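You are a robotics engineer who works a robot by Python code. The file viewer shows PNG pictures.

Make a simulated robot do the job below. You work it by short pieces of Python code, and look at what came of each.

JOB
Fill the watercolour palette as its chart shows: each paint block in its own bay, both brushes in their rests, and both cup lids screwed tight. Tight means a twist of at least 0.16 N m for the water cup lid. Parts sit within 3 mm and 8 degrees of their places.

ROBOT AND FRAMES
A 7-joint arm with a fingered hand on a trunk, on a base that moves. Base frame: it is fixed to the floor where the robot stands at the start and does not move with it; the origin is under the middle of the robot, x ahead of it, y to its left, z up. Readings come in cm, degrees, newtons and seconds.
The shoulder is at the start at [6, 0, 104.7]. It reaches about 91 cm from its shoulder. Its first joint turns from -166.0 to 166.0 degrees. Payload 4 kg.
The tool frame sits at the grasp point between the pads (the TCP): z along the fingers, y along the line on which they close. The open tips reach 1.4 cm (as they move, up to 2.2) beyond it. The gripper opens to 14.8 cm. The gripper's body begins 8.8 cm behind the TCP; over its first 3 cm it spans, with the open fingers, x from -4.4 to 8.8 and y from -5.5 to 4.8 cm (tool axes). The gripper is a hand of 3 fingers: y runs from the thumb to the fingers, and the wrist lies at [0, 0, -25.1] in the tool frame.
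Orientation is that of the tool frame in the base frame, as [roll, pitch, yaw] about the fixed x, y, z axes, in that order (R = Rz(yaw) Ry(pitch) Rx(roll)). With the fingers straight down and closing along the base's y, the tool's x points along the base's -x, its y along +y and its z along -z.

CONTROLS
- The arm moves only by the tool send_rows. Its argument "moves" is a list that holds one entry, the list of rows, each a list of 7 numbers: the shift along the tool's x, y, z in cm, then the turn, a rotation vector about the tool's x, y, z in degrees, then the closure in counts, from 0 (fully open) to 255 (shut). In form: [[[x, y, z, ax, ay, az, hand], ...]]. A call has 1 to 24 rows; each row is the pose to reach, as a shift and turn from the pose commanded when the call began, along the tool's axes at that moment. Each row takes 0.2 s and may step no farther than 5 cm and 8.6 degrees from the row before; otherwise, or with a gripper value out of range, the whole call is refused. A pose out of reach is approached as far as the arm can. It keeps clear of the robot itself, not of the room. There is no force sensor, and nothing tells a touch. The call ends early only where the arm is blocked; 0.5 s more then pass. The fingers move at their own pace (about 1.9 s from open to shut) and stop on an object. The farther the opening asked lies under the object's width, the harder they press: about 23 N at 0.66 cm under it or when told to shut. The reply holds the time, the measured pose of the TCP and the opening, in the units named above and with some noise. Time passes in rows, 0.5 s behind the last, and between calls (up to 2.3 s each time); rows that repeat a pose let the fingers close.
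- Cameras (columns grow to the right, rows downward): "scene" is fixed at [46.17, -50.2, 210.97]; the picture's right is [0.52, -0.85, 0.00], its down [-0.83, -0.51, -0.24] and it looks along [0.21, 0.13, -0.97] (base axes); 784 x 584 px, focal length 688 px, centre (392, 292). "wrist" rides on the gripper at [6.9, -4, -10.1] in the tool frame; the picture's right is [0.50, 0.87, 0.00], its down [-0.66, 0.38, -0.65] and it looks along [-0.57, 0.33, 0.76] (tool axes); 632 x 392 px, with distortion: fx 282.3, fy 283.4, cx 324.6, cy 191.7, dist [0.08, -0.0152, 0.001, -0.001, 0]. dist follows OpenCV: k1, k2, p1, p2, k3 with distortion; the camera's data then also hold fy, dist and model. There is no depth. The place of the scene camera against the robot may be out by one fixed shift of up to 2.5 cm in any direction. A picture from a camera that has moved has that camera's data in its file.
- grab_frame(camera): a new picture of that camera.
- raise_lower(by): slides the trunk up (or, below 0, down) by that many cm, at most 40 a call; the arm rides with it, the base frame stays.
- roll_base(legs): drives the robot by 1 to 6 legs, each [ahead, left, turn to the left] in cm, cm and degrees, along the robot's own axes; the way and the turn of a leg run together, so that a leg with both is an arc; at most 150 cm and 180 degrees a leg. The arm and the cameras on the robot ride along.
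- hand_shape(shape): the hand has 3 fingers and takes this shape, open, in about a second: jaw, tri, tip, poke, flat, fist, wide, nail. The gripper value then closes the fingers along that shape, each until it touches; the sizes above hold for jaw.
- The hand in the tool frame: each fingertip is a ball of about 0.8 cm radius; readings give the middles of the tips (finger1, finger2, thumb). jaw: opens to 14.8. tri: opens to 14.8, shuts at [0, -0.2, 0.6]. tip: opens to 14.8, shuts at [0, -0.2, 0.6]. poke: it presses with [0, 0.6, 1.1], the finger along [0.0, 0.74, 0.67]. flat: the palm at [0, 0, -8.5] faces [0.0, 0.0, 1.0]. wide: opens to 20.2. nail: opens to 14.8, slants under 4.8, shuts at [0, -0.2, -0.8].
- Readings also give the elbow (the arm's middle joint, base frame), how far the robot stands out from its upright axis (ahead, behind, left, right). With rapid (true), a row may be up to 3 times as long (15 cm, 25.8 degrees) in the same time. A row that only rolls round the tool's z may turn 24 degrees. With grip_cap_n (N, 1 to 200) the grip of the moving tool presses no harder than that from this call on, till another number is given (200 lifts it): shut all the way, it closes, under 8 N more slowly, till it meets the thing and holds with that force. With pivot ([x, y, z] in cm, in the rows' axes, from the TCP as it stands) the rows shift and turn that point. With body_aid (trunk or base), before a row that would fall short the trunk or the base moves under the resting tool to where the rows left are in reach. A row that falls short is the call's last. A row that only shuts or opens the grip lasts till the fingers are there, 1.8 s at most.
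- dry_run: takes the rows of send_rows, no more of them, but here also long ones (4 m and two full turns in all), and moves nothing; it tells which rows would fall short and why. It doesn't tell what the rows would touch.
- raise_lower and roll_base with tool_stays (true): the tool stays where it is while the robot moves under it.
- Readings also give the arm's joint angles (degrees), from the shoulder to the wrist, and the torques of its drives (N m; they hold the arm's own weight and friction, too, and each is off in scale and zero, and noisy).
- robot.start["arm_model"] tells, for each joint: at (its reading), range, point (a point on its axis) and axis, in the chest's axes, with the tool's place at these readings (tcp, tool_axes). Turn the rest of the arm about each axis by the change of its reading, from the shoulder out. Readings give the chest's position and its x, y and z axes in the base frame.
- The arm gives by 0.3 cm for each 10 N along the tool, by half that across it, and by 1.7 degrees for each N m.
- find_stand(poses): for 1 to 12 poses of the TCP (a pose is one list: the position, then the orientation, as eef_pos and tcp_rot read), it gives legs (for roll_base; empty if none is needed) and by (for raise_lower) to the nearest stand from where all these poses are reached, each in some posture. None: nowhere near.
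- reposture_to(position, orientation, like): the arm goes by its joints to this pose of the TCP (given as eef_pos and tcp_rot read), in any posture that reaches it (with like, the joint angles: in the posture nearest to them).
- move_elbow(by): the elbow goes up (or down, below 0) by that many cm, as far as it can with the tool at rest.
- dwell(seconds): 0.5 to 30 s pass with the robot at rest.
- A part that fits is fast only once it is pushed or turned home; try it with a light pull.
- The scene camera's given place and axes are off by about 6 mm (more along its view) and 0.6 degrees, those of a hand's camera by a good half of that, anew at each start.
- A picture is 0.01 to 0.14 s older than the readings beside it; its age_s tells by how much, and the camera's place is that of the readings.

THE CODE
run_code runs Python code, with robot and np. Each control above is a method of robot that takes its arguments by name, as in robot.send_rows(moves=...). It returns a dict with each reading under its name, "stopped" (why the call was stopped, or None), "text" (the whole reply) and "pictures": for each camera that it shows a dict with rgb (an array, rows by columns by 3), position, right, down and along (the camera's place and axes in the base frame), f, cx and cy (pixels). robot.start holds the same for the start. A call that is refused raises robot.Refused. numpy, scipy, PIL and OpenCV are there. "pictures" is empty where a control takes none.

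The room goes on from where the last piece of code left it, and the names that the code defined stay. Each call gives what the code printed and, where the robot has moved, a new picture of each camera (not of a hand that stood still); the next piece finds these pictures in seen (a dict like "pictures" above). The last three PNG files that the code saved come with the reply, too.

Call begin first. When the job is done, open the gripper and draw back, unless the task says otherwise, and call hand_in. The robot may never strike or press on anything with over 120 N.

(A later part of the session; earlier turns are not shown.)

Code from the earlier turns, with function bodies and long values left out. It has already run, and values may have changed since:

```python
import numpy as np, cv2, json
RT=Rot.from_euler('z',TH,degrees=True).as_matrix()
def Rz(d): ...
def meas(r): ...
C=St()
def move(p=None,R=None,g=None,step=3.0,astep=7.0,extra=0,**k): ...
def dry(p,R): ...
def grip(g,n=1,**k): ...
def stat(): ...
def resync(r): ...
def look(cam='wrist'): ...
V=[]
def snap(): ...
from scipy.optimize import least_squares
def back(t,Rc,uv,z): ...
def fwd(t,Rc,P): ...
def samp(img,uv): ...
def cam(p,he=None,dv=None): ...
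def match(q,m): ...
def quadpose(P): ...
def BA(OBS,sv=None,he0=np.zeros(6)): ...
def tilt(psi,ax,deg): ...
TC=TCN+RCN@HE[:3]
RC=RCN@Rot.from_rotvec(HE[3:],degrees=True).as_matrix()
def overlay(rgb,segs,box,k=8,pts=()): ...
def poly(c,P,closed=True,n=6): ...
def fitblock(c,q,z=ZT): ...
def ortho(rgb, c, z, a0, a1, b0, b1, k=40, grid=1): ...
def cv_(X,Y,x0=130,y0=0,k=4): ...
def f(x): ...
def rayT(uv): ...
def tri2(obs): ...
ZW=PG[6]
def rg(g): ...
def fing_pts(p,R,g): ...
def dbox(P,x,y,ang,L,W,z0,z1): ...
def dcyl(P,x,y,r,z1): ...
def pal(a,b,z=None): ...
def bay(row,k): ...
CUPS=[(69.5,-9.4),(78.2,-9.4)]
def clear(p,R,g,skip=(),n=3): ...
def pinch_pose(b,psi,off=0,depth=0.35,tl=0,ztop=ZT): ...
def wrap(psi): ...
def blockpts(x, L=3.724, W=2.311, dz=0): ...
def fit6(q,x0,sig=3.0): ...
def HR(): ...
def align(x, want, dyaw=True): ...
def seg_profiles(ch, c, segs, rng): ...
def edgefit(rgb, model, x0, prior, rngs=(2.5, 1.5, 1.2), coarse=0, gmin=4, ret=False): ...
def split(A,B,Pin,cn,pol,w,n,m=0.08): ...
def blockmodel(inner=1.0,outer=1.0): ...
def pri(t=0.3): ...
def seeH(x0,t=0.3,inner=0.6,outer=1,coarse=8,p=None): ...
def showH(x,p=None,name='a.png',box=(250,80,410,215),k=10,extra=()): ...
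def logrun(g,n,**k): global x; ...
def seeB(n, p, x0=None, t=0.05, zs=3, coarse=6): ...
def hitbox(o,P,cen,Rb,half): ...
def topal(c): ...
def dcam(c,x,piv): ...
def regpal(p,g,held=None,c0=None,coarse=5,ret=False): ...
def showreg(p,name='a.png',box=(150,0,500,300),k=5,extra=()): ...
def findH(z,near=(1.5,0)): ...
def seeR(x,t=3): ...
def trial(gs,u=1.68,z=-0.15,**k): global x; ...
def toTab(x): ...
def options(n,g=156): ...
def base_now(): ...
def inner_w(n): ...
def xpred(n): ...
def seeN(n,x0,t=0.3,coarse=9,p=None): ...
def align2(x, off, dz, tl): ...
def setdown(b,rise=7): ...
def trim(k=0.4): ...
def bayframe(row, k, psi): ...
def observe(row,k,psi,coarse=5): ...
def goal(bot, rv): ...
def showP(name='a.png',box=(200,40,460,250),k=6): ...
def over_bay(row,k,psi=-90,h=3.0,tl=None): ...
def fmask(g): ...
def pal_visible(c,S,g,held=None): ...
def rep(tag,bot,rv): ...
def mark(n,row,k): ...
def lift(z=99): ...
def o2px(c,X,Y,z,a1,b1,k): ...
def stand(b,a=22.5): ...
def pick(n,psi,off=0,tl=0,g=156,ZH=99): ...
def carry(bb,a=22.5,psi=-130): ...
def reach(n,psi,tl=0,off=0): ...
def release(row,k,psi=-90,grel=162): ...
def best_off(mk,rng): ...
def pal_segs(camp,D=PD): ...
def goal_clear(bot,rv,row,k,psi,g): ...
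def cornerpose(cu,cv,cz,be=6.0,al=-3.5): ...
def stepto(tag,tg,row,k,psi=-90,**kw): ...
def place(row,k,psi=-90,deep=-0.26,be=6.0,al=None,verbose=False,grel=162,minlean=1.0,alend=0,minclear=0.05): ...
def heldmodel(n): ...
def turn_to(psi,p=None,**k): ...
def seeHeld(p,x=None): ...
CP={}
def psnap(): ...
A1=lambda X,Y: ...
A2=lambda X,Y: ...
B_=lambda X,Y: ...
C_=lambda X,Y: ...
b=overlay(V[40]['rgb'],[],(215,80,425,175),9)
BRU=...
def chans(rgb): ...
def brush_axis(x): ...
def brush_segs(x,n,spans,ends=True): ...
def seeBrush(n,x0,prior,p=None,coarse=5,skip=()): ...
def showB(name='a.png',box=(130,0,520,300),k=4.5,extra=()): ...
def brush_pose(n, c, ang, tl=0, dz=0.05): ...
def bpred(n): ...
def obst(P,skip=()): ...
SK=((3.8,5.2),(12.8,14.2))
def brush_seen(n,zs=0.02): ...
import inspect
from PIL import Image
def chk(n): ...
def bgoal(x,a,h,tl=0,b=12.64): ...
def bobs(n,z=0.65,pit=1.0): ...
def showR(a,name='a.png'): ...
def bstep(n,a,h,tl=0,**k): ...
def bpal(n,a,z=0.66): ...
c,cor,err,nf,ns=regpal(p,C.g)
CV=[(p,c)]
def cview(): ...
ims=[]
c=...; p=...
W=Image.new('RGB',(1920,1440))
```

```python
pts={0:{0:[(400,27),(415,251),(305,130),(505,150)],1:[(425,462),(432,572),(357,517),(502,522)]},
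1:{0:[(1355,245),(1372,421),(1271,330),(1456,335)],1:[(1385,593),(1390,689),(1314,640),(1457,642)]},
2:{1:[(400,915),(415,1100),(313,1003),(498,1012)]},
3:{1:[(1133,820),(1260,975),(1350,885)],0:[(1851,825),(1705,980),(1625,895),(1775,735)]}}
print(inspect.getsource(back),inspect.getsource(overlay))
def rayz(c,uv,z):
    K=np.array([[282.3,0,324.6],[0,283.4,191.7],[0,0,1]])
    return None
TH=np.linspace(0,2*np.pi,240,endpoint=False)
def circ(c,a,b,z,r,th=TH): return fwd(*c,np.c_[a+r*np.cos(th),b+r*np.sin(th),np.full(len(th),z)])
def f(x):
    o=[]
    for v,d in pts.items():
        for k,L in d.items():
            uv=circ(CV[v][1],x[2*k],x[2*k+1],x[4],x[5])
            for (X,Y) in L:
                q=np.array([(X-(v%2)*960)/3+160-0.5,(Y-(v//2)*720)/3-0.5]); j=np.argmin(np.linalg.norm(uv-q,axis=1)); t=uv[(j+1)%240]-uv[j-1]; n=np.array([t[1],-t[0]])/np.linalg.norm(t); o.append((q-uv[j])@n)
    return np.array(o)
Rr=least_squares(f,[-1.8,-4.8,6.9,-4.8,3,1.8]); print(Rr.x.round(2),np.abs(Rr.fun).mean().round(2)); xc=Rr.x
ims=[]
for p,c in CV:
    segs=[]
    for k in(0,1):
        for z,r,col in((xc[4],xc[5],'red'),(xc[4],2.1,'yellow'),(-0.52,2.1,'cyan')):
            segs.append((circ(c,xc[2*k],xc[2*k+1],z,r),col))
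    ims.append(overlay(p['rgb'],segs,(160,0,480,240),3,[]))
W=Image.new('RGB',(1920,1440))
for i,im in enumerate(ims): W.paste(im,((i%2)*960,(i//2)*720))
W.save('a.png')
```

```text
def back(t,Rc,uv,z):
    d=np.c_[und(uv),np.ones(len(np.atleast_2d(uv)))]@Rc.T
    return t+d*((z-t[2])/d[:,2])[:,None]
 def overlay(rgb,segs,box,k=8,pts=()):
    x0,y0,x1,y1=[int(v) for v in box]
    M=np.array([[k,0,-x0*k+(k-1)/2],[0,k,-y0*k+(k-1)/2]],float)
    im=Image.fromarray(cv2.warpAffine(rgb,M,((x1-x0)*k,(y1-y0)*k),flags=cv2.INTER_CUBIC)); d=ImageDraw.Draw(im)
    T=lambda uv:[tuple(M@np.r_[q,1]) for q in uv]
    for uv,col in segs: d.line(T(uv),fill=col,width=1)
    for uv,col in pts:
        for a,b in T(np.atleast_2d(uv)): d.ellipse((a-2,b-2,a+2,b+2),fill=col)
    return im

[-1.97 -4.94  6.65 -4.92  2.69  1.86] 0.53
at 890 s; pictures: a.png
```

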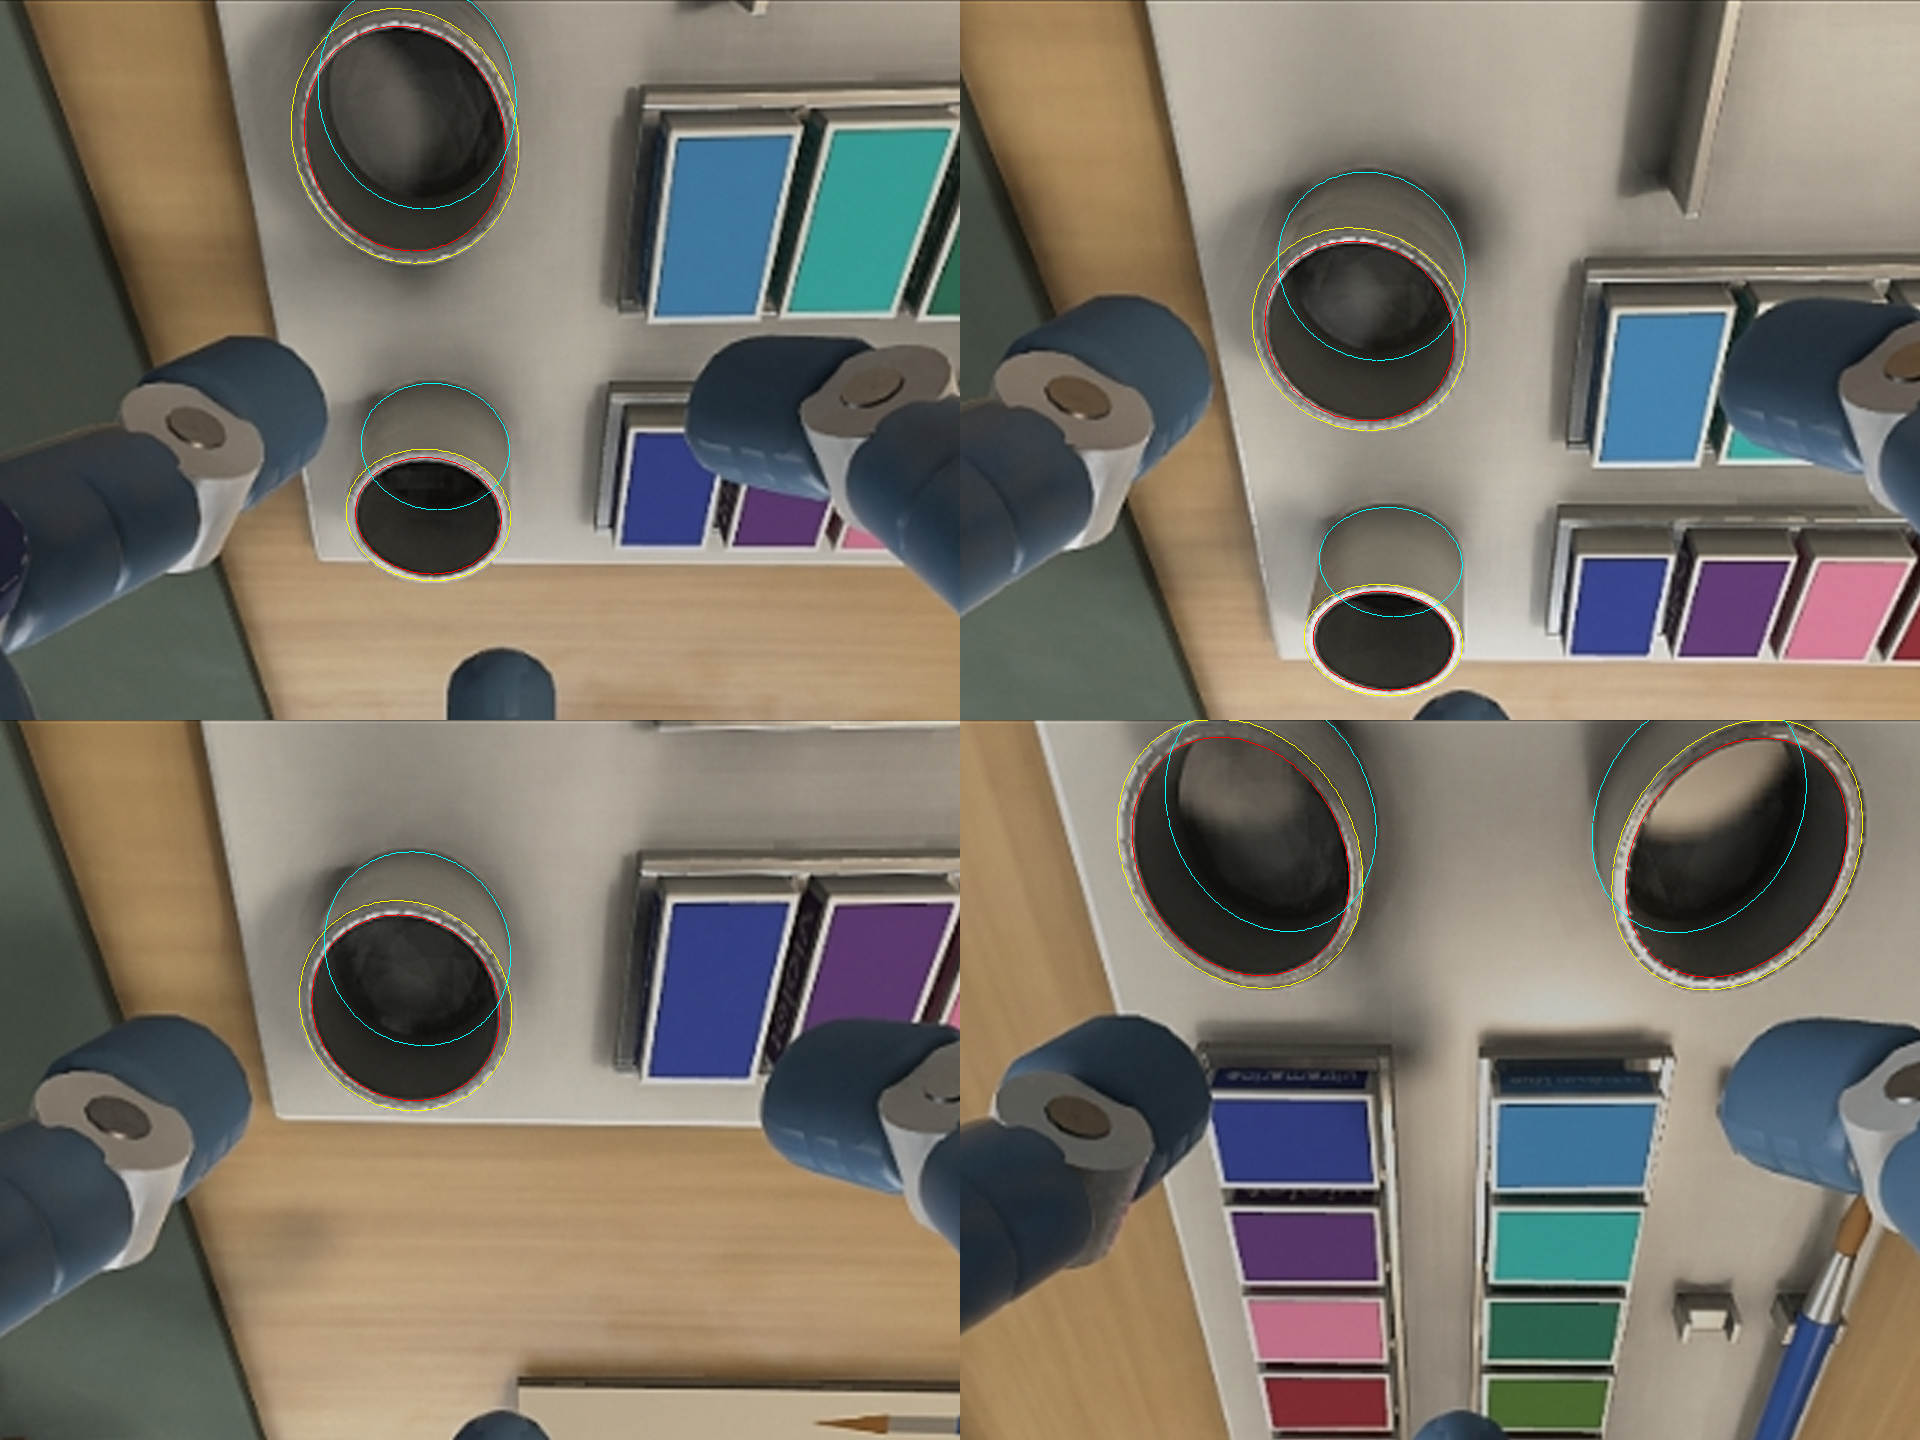

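```python
from scipy.ndimage import map_coordinates
def rim_pts(p,c,a,b,z,r,sg=1,rng=2.5,th=np.linspace(0,2*np.pi,48,endpoint=False),ch=None,gmin=8):
    im=cv2.GaussianBlur(p['rgb'].astype(np.float32).mean(2) if ch is None else ch,(0,0),0.5); uv=circ(c,a,b,z,r,th); t=circ(c,a,b,z,r,th+0.01)-uv; n=np.c_[t[:,1],-t[:,0]]; n/=np.linalg.norm(n,axis=1)[:,None]
    n*=np.sign(((circ(c,a,b,z,r+.05,th)-uv)*n).sum(1))[:,None]; ss=np.arange(-rng,rng+.01,.125); out=[]
    for j in range(len(th)):
        if uv[j].min()<4 or uv[j,0]>627 or uv[j,1]>387: continue
        P=uv[j]+ss[:,None]*n[j]; g=sg*np.gradient(map_coordinates(im,[P[:,1],P[:,0]],order=3),ss); k=np.argmax(g)
        if g[k]<gmin or k in(0,len(ss)-1): continue
        out.append((th[j],P[k],n[j]))
    return out
for it in range(2):
    E=[(v,k,rim_pts(CV[v][0],CV[v][1],xc[2*k],xc[2*k+1],xc[4],xc[5])) for v,d in pts.items() for k in d]
    f=lambda x:np.concatenate([((circ(CV[v][1],x[2*k],x[2*k+1],x[4],x[5],np.array([e[0] for e in L]))-np.array([e[1] for e in L]))*np.array([e[2] for e in L])).sum(1) for v,k,L in E])
    Rr=least_squares(f,xc,loss='soft_l1',f_scale=0.3); xc=Rr.x; print(xc.round(3),np.median(np.abs(Rr.fun)).round(2),len(Rr.fun))
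CUP=[np.array([xc[0],xc[1]]),np.array([xc[2],xc[3]])]; ZR=xc[4]
CUPS[:]=[tuple(pal(*c_)[:2]) for c_ in CUP]; print(CUPS)
x=np.array([-0.1,-0.36,0.65,0,0])
for tl in(-8,-4,0,4):
    for h in(0.1,0.3,0.5,0.7):
        p,R=bgoal(x,-4.69,h,tl); print(tl,h,clear(p,R,226,skip=('redbrush',),n=3),clear(p,R,213,skip=('redbrush',),n=2))
```

```text
[-1.974 -4.926  6.652 -4.929  2.701  1.86 ] 0.23 328
[-1.973 -4.926  6.652 -4.929  2.701  1.861] 0.25 327
[(np.float64(69.28374561080685), np.float64(-9.884776315602828)), (np.float64(77.90892774978687), np.float64(-9.924622489961305))]
-8 0.1 [(-0.16, 'sap'), (-0.16, 'umber'), (-0.08, 'sienna')] [(-0.24, 'sap'), (-0.24, 'umber')]
-8 0.3 [(0.01, 'sap'), (0.02, 'umber'), (0.04, 'sienna')] [(-0.08, 'sap'), (-0.08, 'umber')]
-8 0.5 [(0.17, 'sap'), (0.18, 'sienna'), (0.19, 'umber')] [(0.07, 'sap'), (0.08, 'umber')]
-8 0.7 [(0.33, 'sap'), (0.34, 'sienna'), (0.36, 'umber')] [(0.23, 'sap'), (0.23, 'sienna')]
-4 0.1 [(-0.13, 'bluebrush'), (0.01, 'sap'), (0.01, 'umber')] [(-0.28, 'bluebrush'), (-0.08, 'sap')]
-4 0.3 [(0.05, 'bluebrush'), (0.16, 'sap'), (0.17, 'sienna')] [(-0.12, 'bluebrush'), (0.07, 'sap')]
-4 0.5 [(0.21, 'bluebrush'), (0.31, 'sap'), (0.32, 'sienna')] [(0.04, 'bluebrush'), (0.21, 'sap')]
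-4 0.7 [(0.38, 'bluebrush'), (0.47, 'sap'), (0.47, 'sienna')] [(0.2, 'bluebrush'), (0.35, 'sap')]
0 0.1 [(-0.3, 'bluebrush'), (0.16, 'sap'), (0.18, 'sienna')] [(-0.46, 'bluebrush'), (0.07, 'sap')]
0 0.3 [(-0.13, 'bluebrush'), (0.31, 'sap'), (0.31, 'sienna')] [(-0.28, 'bluebrush'), (0.2, 'sap')]
0 0.5 [(0.05, 'bluebrush'), (0.45, 'sap'), (0.45, 'sienna')] [(-0.12, 'bluebrush'), (0.33, 'sap')]
0 0.7 [(0.23, 'bluebrush'), (0.59, 'sap'), (0.59, 'sienna')] [(0.05, 'bluebrush'), (0.46, 'sap')]
4 0.1 [(-0.49, 'bluebrush'), (0.31, 'sap'), (0.31, 'sienna')] [(-0.64, 'bluebrush'), (0.21, 'sap')]
4 0.3 [(-0.3, 'bluebrush'), (0.44, 'sap'), (0.44, 'sienna')] [(-0.46, 'bluebrush'), (0.33, 'sap')]
4 0.5 [(-0.13, 'bluebrush'), (0.57, 'sap'), (0.57, 'sienna')] [(-0.28, 'bluebrush'), (0.44, 'sap')]
4 0.7 [(0.06, 'bluebrush'), (0.7, 'sap'), (0.7, 'sienna')] [(-0.11, 'bluebrush'), (0.56, 'sap')]
at 890 s; pictures: none, as the robot has not moved
```

```python
turn_to(-237,[72,-4,100],g=205,step=4); stand(-29.8,22.9)
b=BRU['red']
for tl in(6,8,10,12):
    p,R=brush_pose('red',b['c'],b['ang'],tl); print(tl,p.round(2),clear(p,R,205,skip=('redbrush',),n=2),dry(p+[0,0,4],R),dry(p,R))
```

```text
Traceback (most recent call last):
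  File "code93", line 1, in <module>
    turn_to(-237,[72,-4,100],g=205,step=4); stand(-29.8,22.9)
                                            ~~~~~^^^^^^^^^^^^
  File "code49", line 5, in stand
    r=robot.roll_base(legs=[[float(d[0]),float(d[1]),float(-h) if abs(h)>0.7 else 0.0]])
                             ~~~~~^^^^^^
TypeError: only length-1 arrays can be converted to Python scalars
at 894 s; pictures: scene, wrist
```

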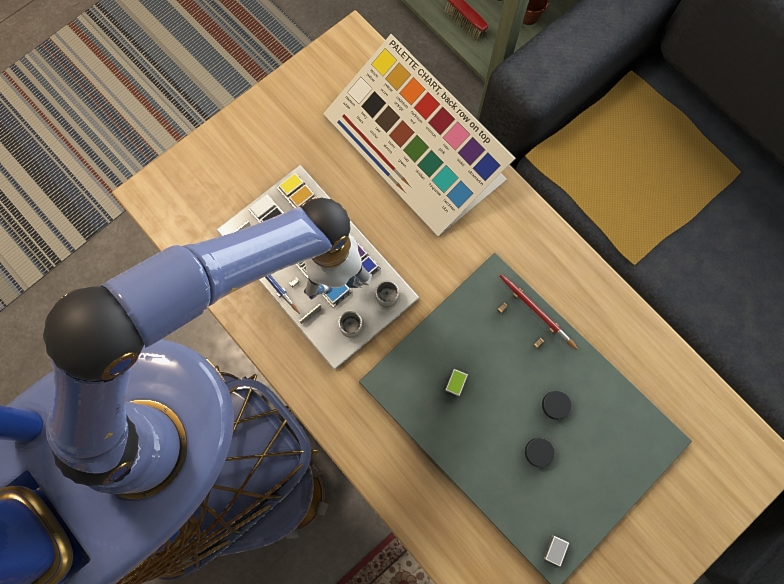

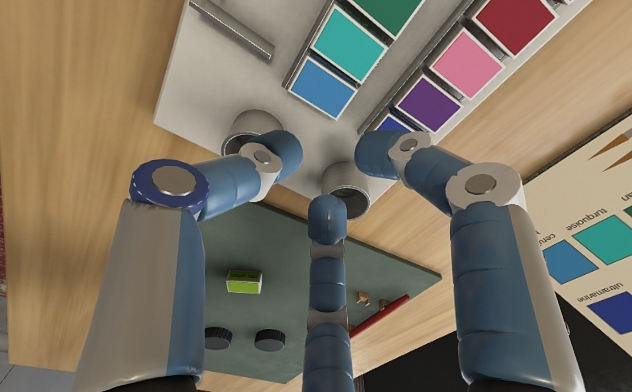

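```python
import types
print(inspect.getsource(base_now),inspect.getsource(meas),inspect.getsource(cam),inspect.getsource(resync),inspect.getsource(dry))
G=globals()
def used(co):
    import dis
    s={i.argval for i in dis.get_instructions(co) if i.opname=='LOAD_GLOBAL'}
    for k in co.co_consts:
        if isinstance(k,types.CodeType): s|=used(k)
    return s
mine={'TH','E','W','f','pts','CV','ZR','CUP','circ','xc','b','x','chk','rayz','Rr','ims','segs','cview','q','d','p','R','c','o','r','t','h','tl','k','a','z','col','it','im','i','x0','ang','cor','err','nf','ns','bgoal','bobs','bstep','bpal','showR'}
for n_,v_ in list(G.items()):
    if isinstance(v_,types.FunctionType) and v_.__code__.co_filename.startswith('code'):
        u_=used(v_.__code__)&mine
        if u_: print(n_,v_.__code__.co_filename,u_)
```

```text
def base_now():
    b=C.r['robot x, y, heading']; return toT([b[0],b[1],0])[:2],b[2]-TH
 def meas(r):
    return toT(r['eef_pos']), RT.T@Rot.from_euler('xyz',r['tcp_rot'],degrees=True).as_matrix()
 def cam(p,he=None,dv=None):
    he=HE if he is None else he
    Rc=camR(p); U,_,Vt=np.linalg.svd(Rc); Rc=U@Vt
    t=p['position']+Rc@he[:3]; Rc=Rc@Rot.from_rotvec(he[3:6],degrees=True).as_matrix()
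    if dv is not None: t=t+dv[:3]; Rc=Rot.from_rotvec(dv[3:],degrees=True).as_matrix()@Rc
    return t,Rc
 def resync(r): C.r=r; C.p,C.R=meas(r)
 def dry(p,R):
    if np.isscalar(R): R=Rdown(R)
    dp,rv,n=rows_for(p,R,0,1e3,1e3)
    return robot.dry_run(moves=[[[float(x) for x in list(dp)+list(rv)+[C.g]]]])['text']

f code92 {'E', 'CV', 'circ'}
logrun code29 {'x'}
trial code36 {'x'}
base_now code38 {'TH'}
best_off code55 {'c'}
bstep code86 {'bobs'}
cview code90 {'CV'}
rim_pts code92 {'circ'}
at 894 s; pictures: none, as the robot has not moved
```

```python
TH=float(np.degrees(np.arctan2(RT[1,0],RT[0,0]))); print(TH,base_now())
assert abs(TH+17.5)<0.01
stand(-29.8,22.9)
b=BRU['red']
for tl in(6,8,10,12):
    p,R=brush_pose('red',b['c'],b['ang'],tl); print(tl,p.round(2),clear(p,R,205,skip=('redbrush',),n=2),dry(p+[0,0,4],R)[:90],'|',dry(p,R)[:90])
```

```text
-17.5 (array([22.85922803, -3.72867186]), -0.3000000000000007)
base [ 22.7 -28.9] -0.6
6 [ 96.72 -29.62  90.89] [(0.18, 'mat'), (1.05, 'wood2')] every row is in reach
fingertips at the last pose, as now bent (base frame): [[85.0, -56.0 | every row is in reach
fingertips at the last pose, as now bent (base frame): [[85.0, -56.0
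8 [ 96.7  -29.62  90.91] [(0.12, 'mat'), (1.05, 'wood2')] every row is in reach
fingertips at the last pose, as now bent (base frame): [[85.0, -56.0 | every row is in reach
fingertips at the last pose, as now bent (base frame): [[85.0, -56.0
10 [ 96.68 -29.62  90.92] [(0.06, 'mat'), (1.06, 'wood2')] every row is in reach
fingertips at the last pose, as now bent (base frame): [[85.0, -56.0 | every row is in reach
fingertips at the last pose, as now bent (base frame): [[85.0, -56.0
12 [ 96.66 -29.62  90.93] [(-0.0, 'mat'), (1.07, 'wood2')] every row is in reach
fingertips at the last pose, as now bent (base frame): [[85.0, -56.0 | every row is in reach
fingertips at the last pose, as now bent (base frame): [[85.0, -56.0
at 897 s; pictures: scene, wrist
```

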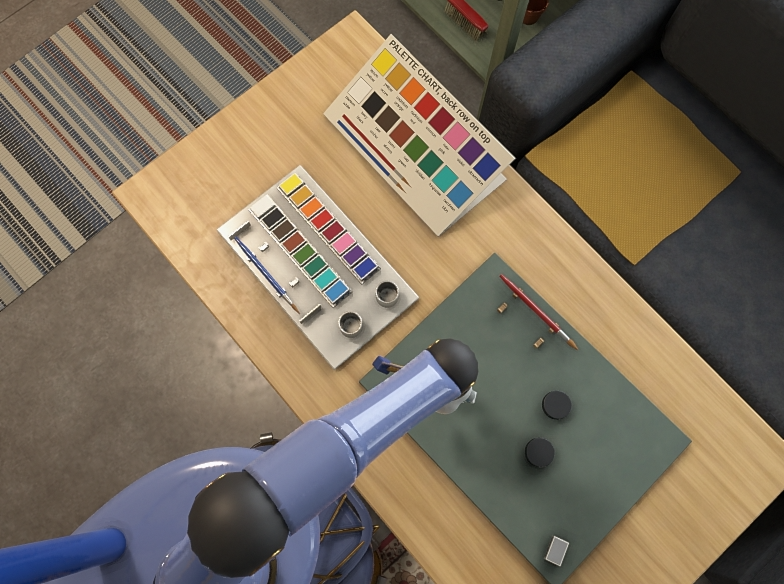

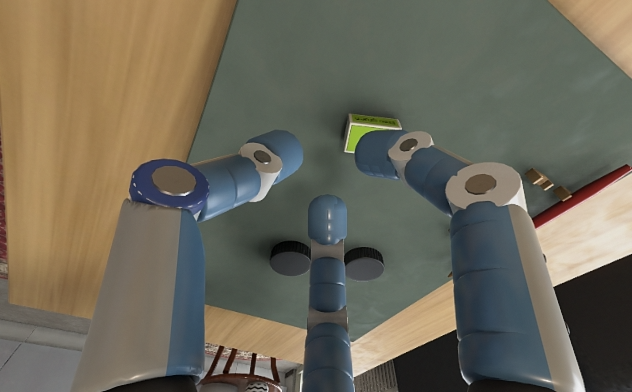

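```python
p,R=brush_pose('red',b['c'],b['ang'],7,dz=0.0)
move([94,-29.6,98],R,step=3); move(p+[0,0,3],R,step=2); trim()
c,ang,x=brush_seen('red')
BRU['red']['c']=np.array([c[0],c[1],90.3]); BRU['red']['ang']=ang
p,R=brush_pose('red',BRU['red']['c'],ang,7,dz=0.0); move(p+[0,0,1.3],R,step=0.8)
c,ang,x=brush_seen('red'); showB('a.png'); stat()
```

```text
seen [-0.1  -0.64  3.7  -0.01 -0.02] (0.18, 19, 19, True) table [ 96.5  -29.79  90.17] 92.9
 seen [ 0.06 -0.72  1.92  0.02 -0.02] (0.2, 25, 25, True) table [ 96.38 -29.73  90.26] 92.9
t 901.6 cmd [ 96.87 -29.77  92.25] 122.7 meas [ 96.94 -30.    92.15] 122.7 zaxis [ 0.12   0.006 -0.993] open 2.91 q [1.3, 72.0, -0.6, 28.4, 1.8, 73.0, -5.3]
at 902 s; pictures: scene, wrist, a.png
```

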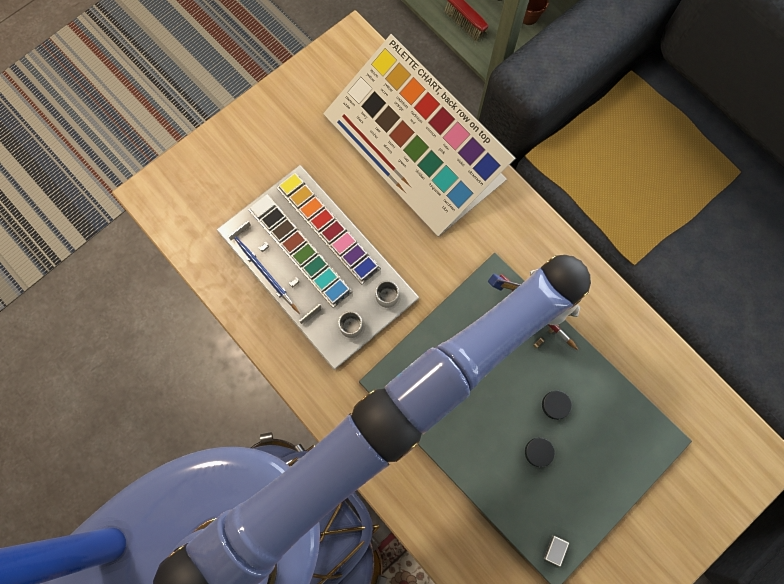

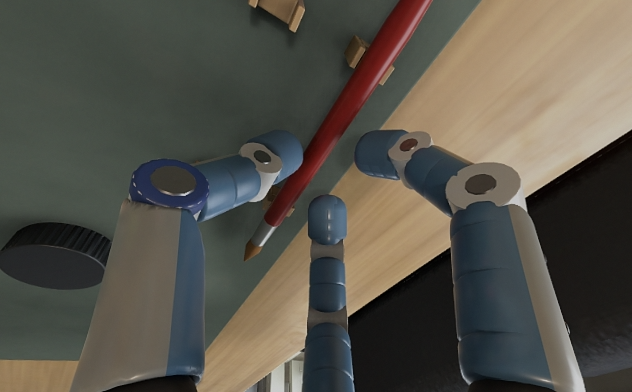

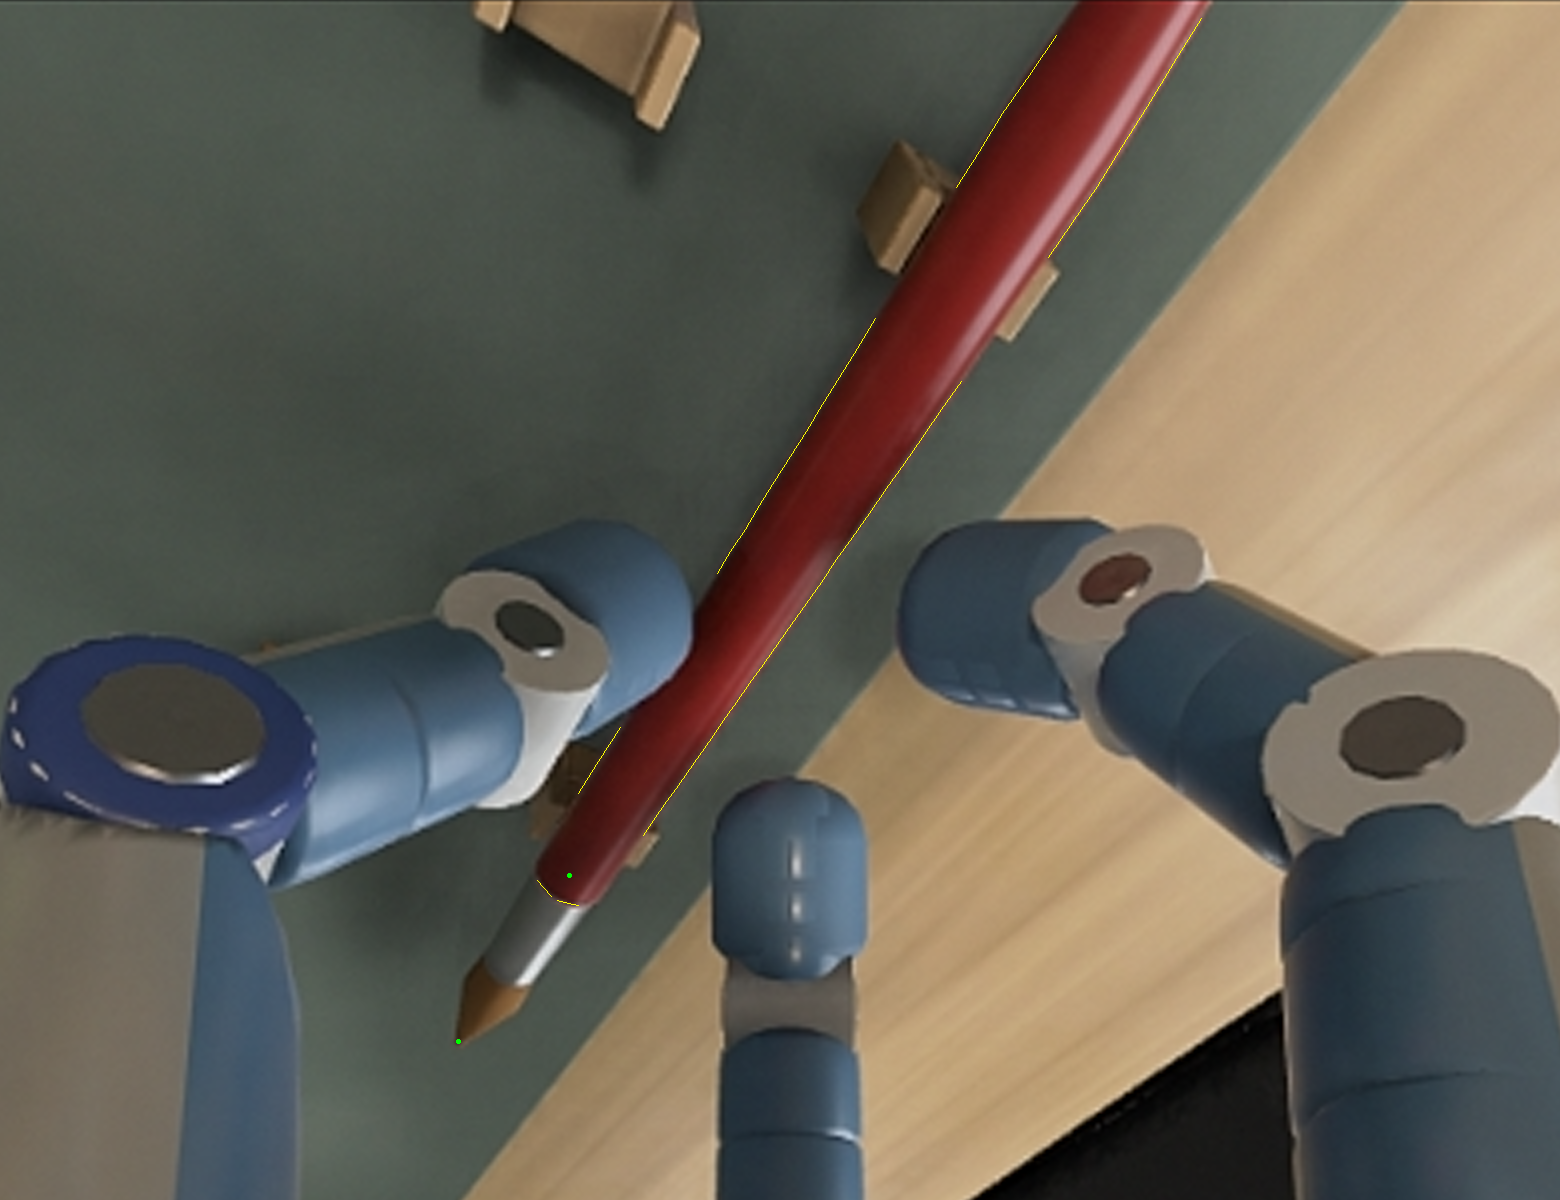

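```python
move(C.p+C.R@(x[:3]-np.array([-0.05,-0.42,0.58])),step=0.5)
c,ang,x=brush_seen('red'); showB('a.png'); stat(); print(C.r['fingertips'])
```

```text
seen [-0.11 -0.48  0.55 -0.22 -0.02] (0.14, 21, 21, True) table [ 96.32 -29.8   90.28] 93.1
t 902.6 cmd [ 96.73 -29.66  90.88] 122.7 meas [ 96.79 -29.72  90.6 ] 122.7 zaxis [ 0.12   0.006 -0.993] open 2.91 q [1.1, 72.0, -0.6, 30.7, 1.8, 70.6, -5.2]
[[1.9, 1.14, 0.64], [-1.91, 1.01, 0.58], [0.05, -2.19, 0.6]]
at 903 s; pictures: scene, wrist, a.png
```

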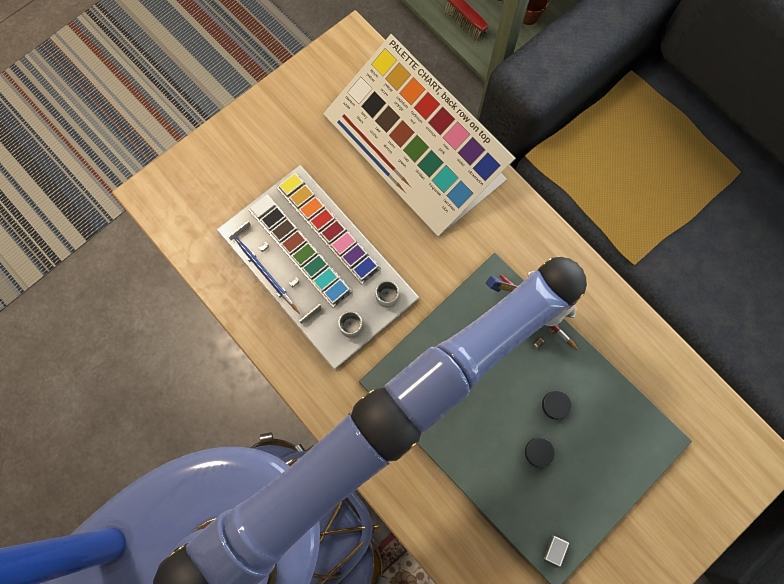

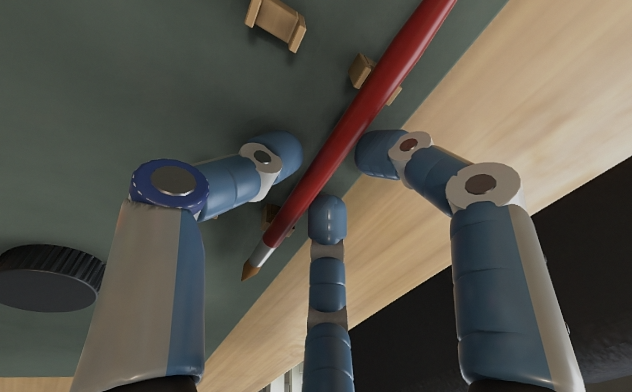

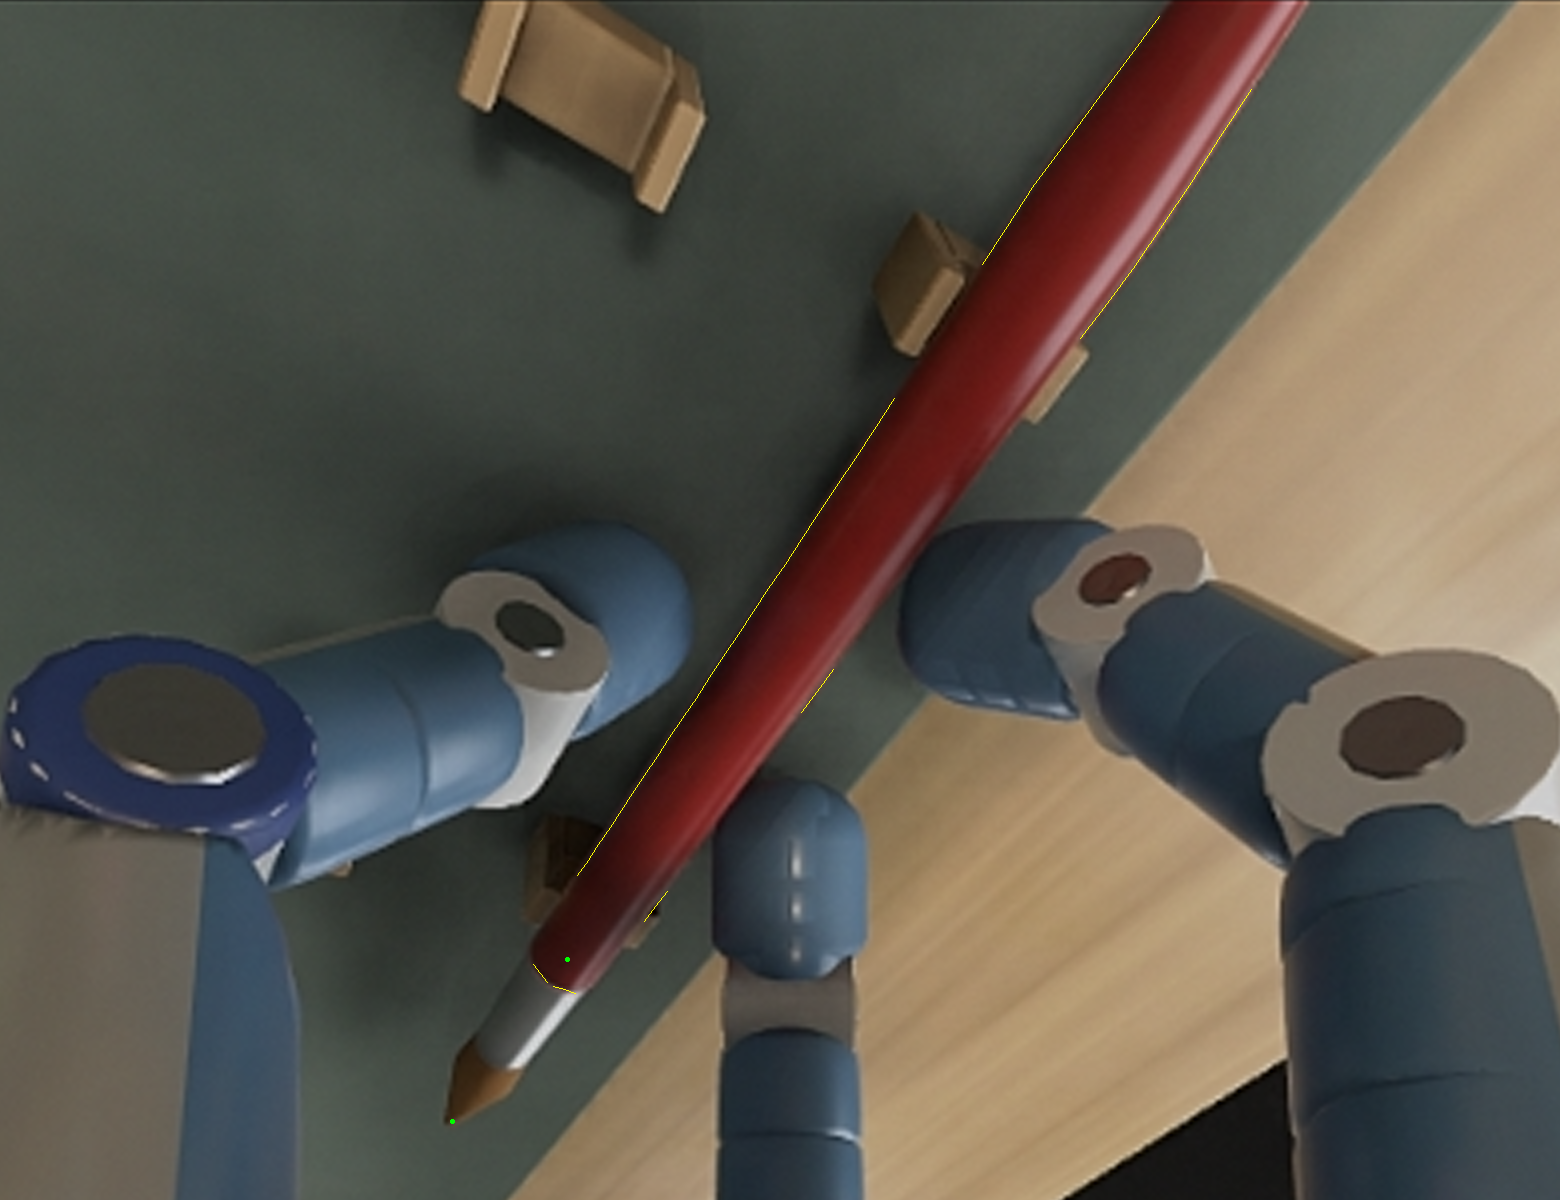

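```python
grip(212); grip(219); chk('red'); grip(226,2); chk('red')
move(C.p+[0,0,0.5],step=0.25); chk('red')
for i in range(7):
    C.r=robot.dwell(seconds=0.8); chk('red')
showB('a.png')
```

```text
904.0 [-0.01 -0.44  0.55  0.13 -0.96] (0.17, 16, 16, True) [[1.12, 0.73, 0.44], [-1.05, 0.67, 0.44], [0.02, -1.66, 0.5]]
904.9 [-0.06 -0.38  0.38  0.67 -0.08] (0.17, 16, 16, True) [[0.83, 0.66, 0.23], [-0.78, 0.57, 0.34], [-0.07, -1.6, 0.5]]
Traceback (most recent call last):
  File "code98", line 2, in <module>
    move(C.p+[0,0,0.5],step=0.25); chk('red')
                                   ~~~^^^^^^^
  File "code84", line 2, in chk
    o=seeBrush(n,C.bs[0],[1,1,0.05,2,2],skip=SK); print(C.r['clock'],o[0].round(2),o[1:],C.r['fingertips']); return o[0]
  File "code75", line 28, in seeBrush
    x,res,J=edgefit(p['rgb'],lambda xx:((TC,RC),brush_segs(xx,n,keep,ends)),x0,np.array(prior,float),rngs=(3,2,1.5),coarse=coarse,gmin=2,ret=True)
    ^^^^^^^
TypeError: cannot unpack non-iterable NoneType object
at 906 s; pictures: scene, wrist
```

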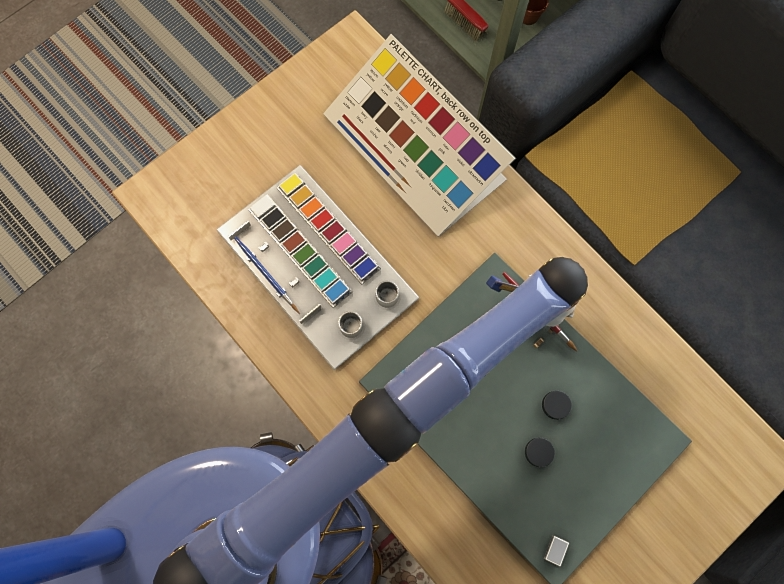

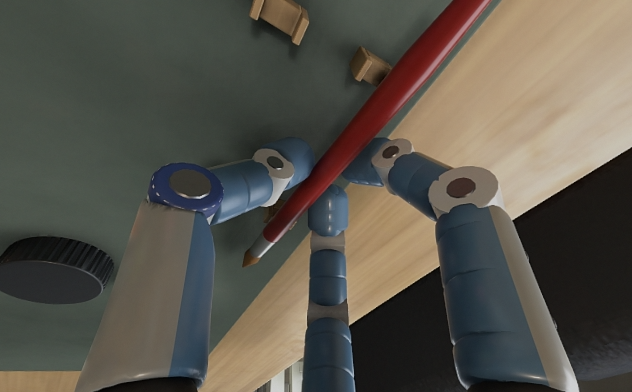

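```python
p=look(); print(C.r['fingertips'])
for pit in(5,10,15):
    for yw in(0,3):
        try:
            o=seeBrush('red',[0,-0.4,0.3,yw,pit],[1,1,0.5,4,6],p=p,skip=SK,coarse=7); print(pit,yw,o[0].round(2),o[1:])
            if o[2]>=o[3]-1 and o[1]<0.3: best=o[0]
        except Exception as e: print(pit,yw,'fail')
o=seeBrush('red',best,[1,1,0.5,4,6],p=p,skip=SK); print(o); showB('a.png',box=(150,0,540,300))
```

```text
[[1.21, 0.69, 0.44], [-1.23, 0.68, 0.32], [-0.07, -1.6, 0.5]]
5 0 [-0.04 -0.39  0.24  1.54  6.25] (0.12, 15, 15, True)
5 3 [-0.05 -0.39  0.26  1.6   6.17] (0.12, 17, 17, True)
10 0 [-0.05 -0.39  0.25  1.52  6.23] (0.13, 16, 16, True)
10 3 [-0.07 -0.39  0.26  1.52  6.37] (0.06, 17, 17, True)
15 0 [-0.73 -0.97 -0.13  2.31 11.27] (0.16, 6, 15, True)
15 3 fail
(array([-0.07022338, -0.38904517,  0.25956476,  1.51603433,  6.34902785]), 0.12, 17, 17, True)
at 906 s; pictures: a.png
```

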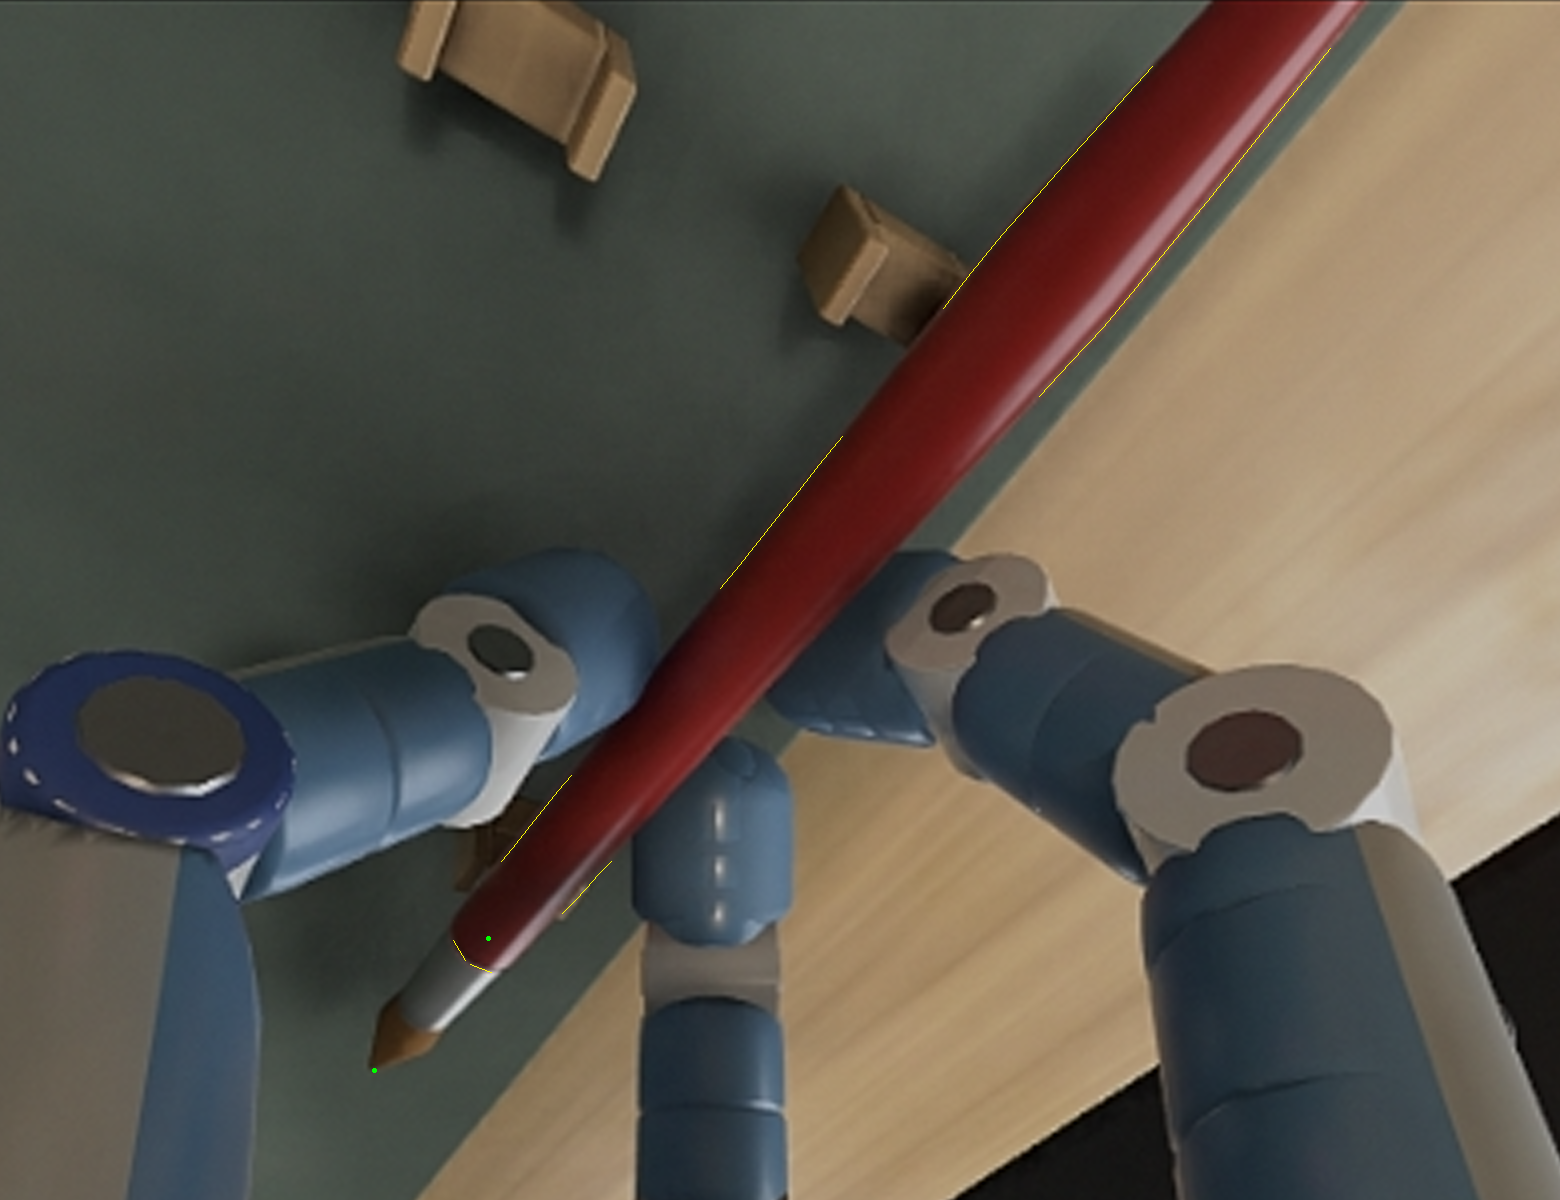

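```python
def chk(n):
    p=look(); best=None
    for dp in(0,3,-3,6,-6):
        try:
            o=seeBrush(n,C.bs[0]+[0,0,0,0,dp],[1,1,0.15,3,4],p=p,skip=SK,coarse=6)
            if o[2]>=o[3]-2 and o[1]<0.4: best=o; break
        except Exception as e: pass
    if best is None: print('lost'); return None
    print(C.r['clock'],o[0].round(2),o[1:],C.r['fingertips']); return o[0]
chk('red'); move(C.p+[0,0,-0.55],step=0.2); chk('red')
grip(212); chk('red'); grip(205); chk('red'); showB('a.png'); stat()
```

```text
905.8 [-0.06 -0.38  0.27  1.55  6.27] (0.12, 17, 17, True) [[1.21, 0.69, 0.44], [-1.23, 0.68, 0.32], [-0.07, -1.6, 0.5]]
906.8 [-0.67  0.08  0.85  7.31 -2.72] (0.23, 20, 21, True) [[1.02, 0.64, 0.48], [-1.09, 0.72, 0.51], [0.12, -1.42, 0.46]]
lost
908.3 [-0.34 -0.52  0.62  0.49 -1.97] (0.22, 22, 23, True) [[1.93, 1.14, 0.68], [-2.04, 1.09, 0.57], [-0.04, -2.13, 0.6]]
t 908.3 cmd [ 96.73 -29.66  90.83] 122.7 meas [ 96.8  -29.9   90.72] 122.7 zaxis [ 0.12   0.006 -0.993] open 2.85 q [1.2, 72.2, -0.6, 30.3, 1.8, 70.8, -5.2]
at 908 s; pictures: scene, wrist, a.png
```

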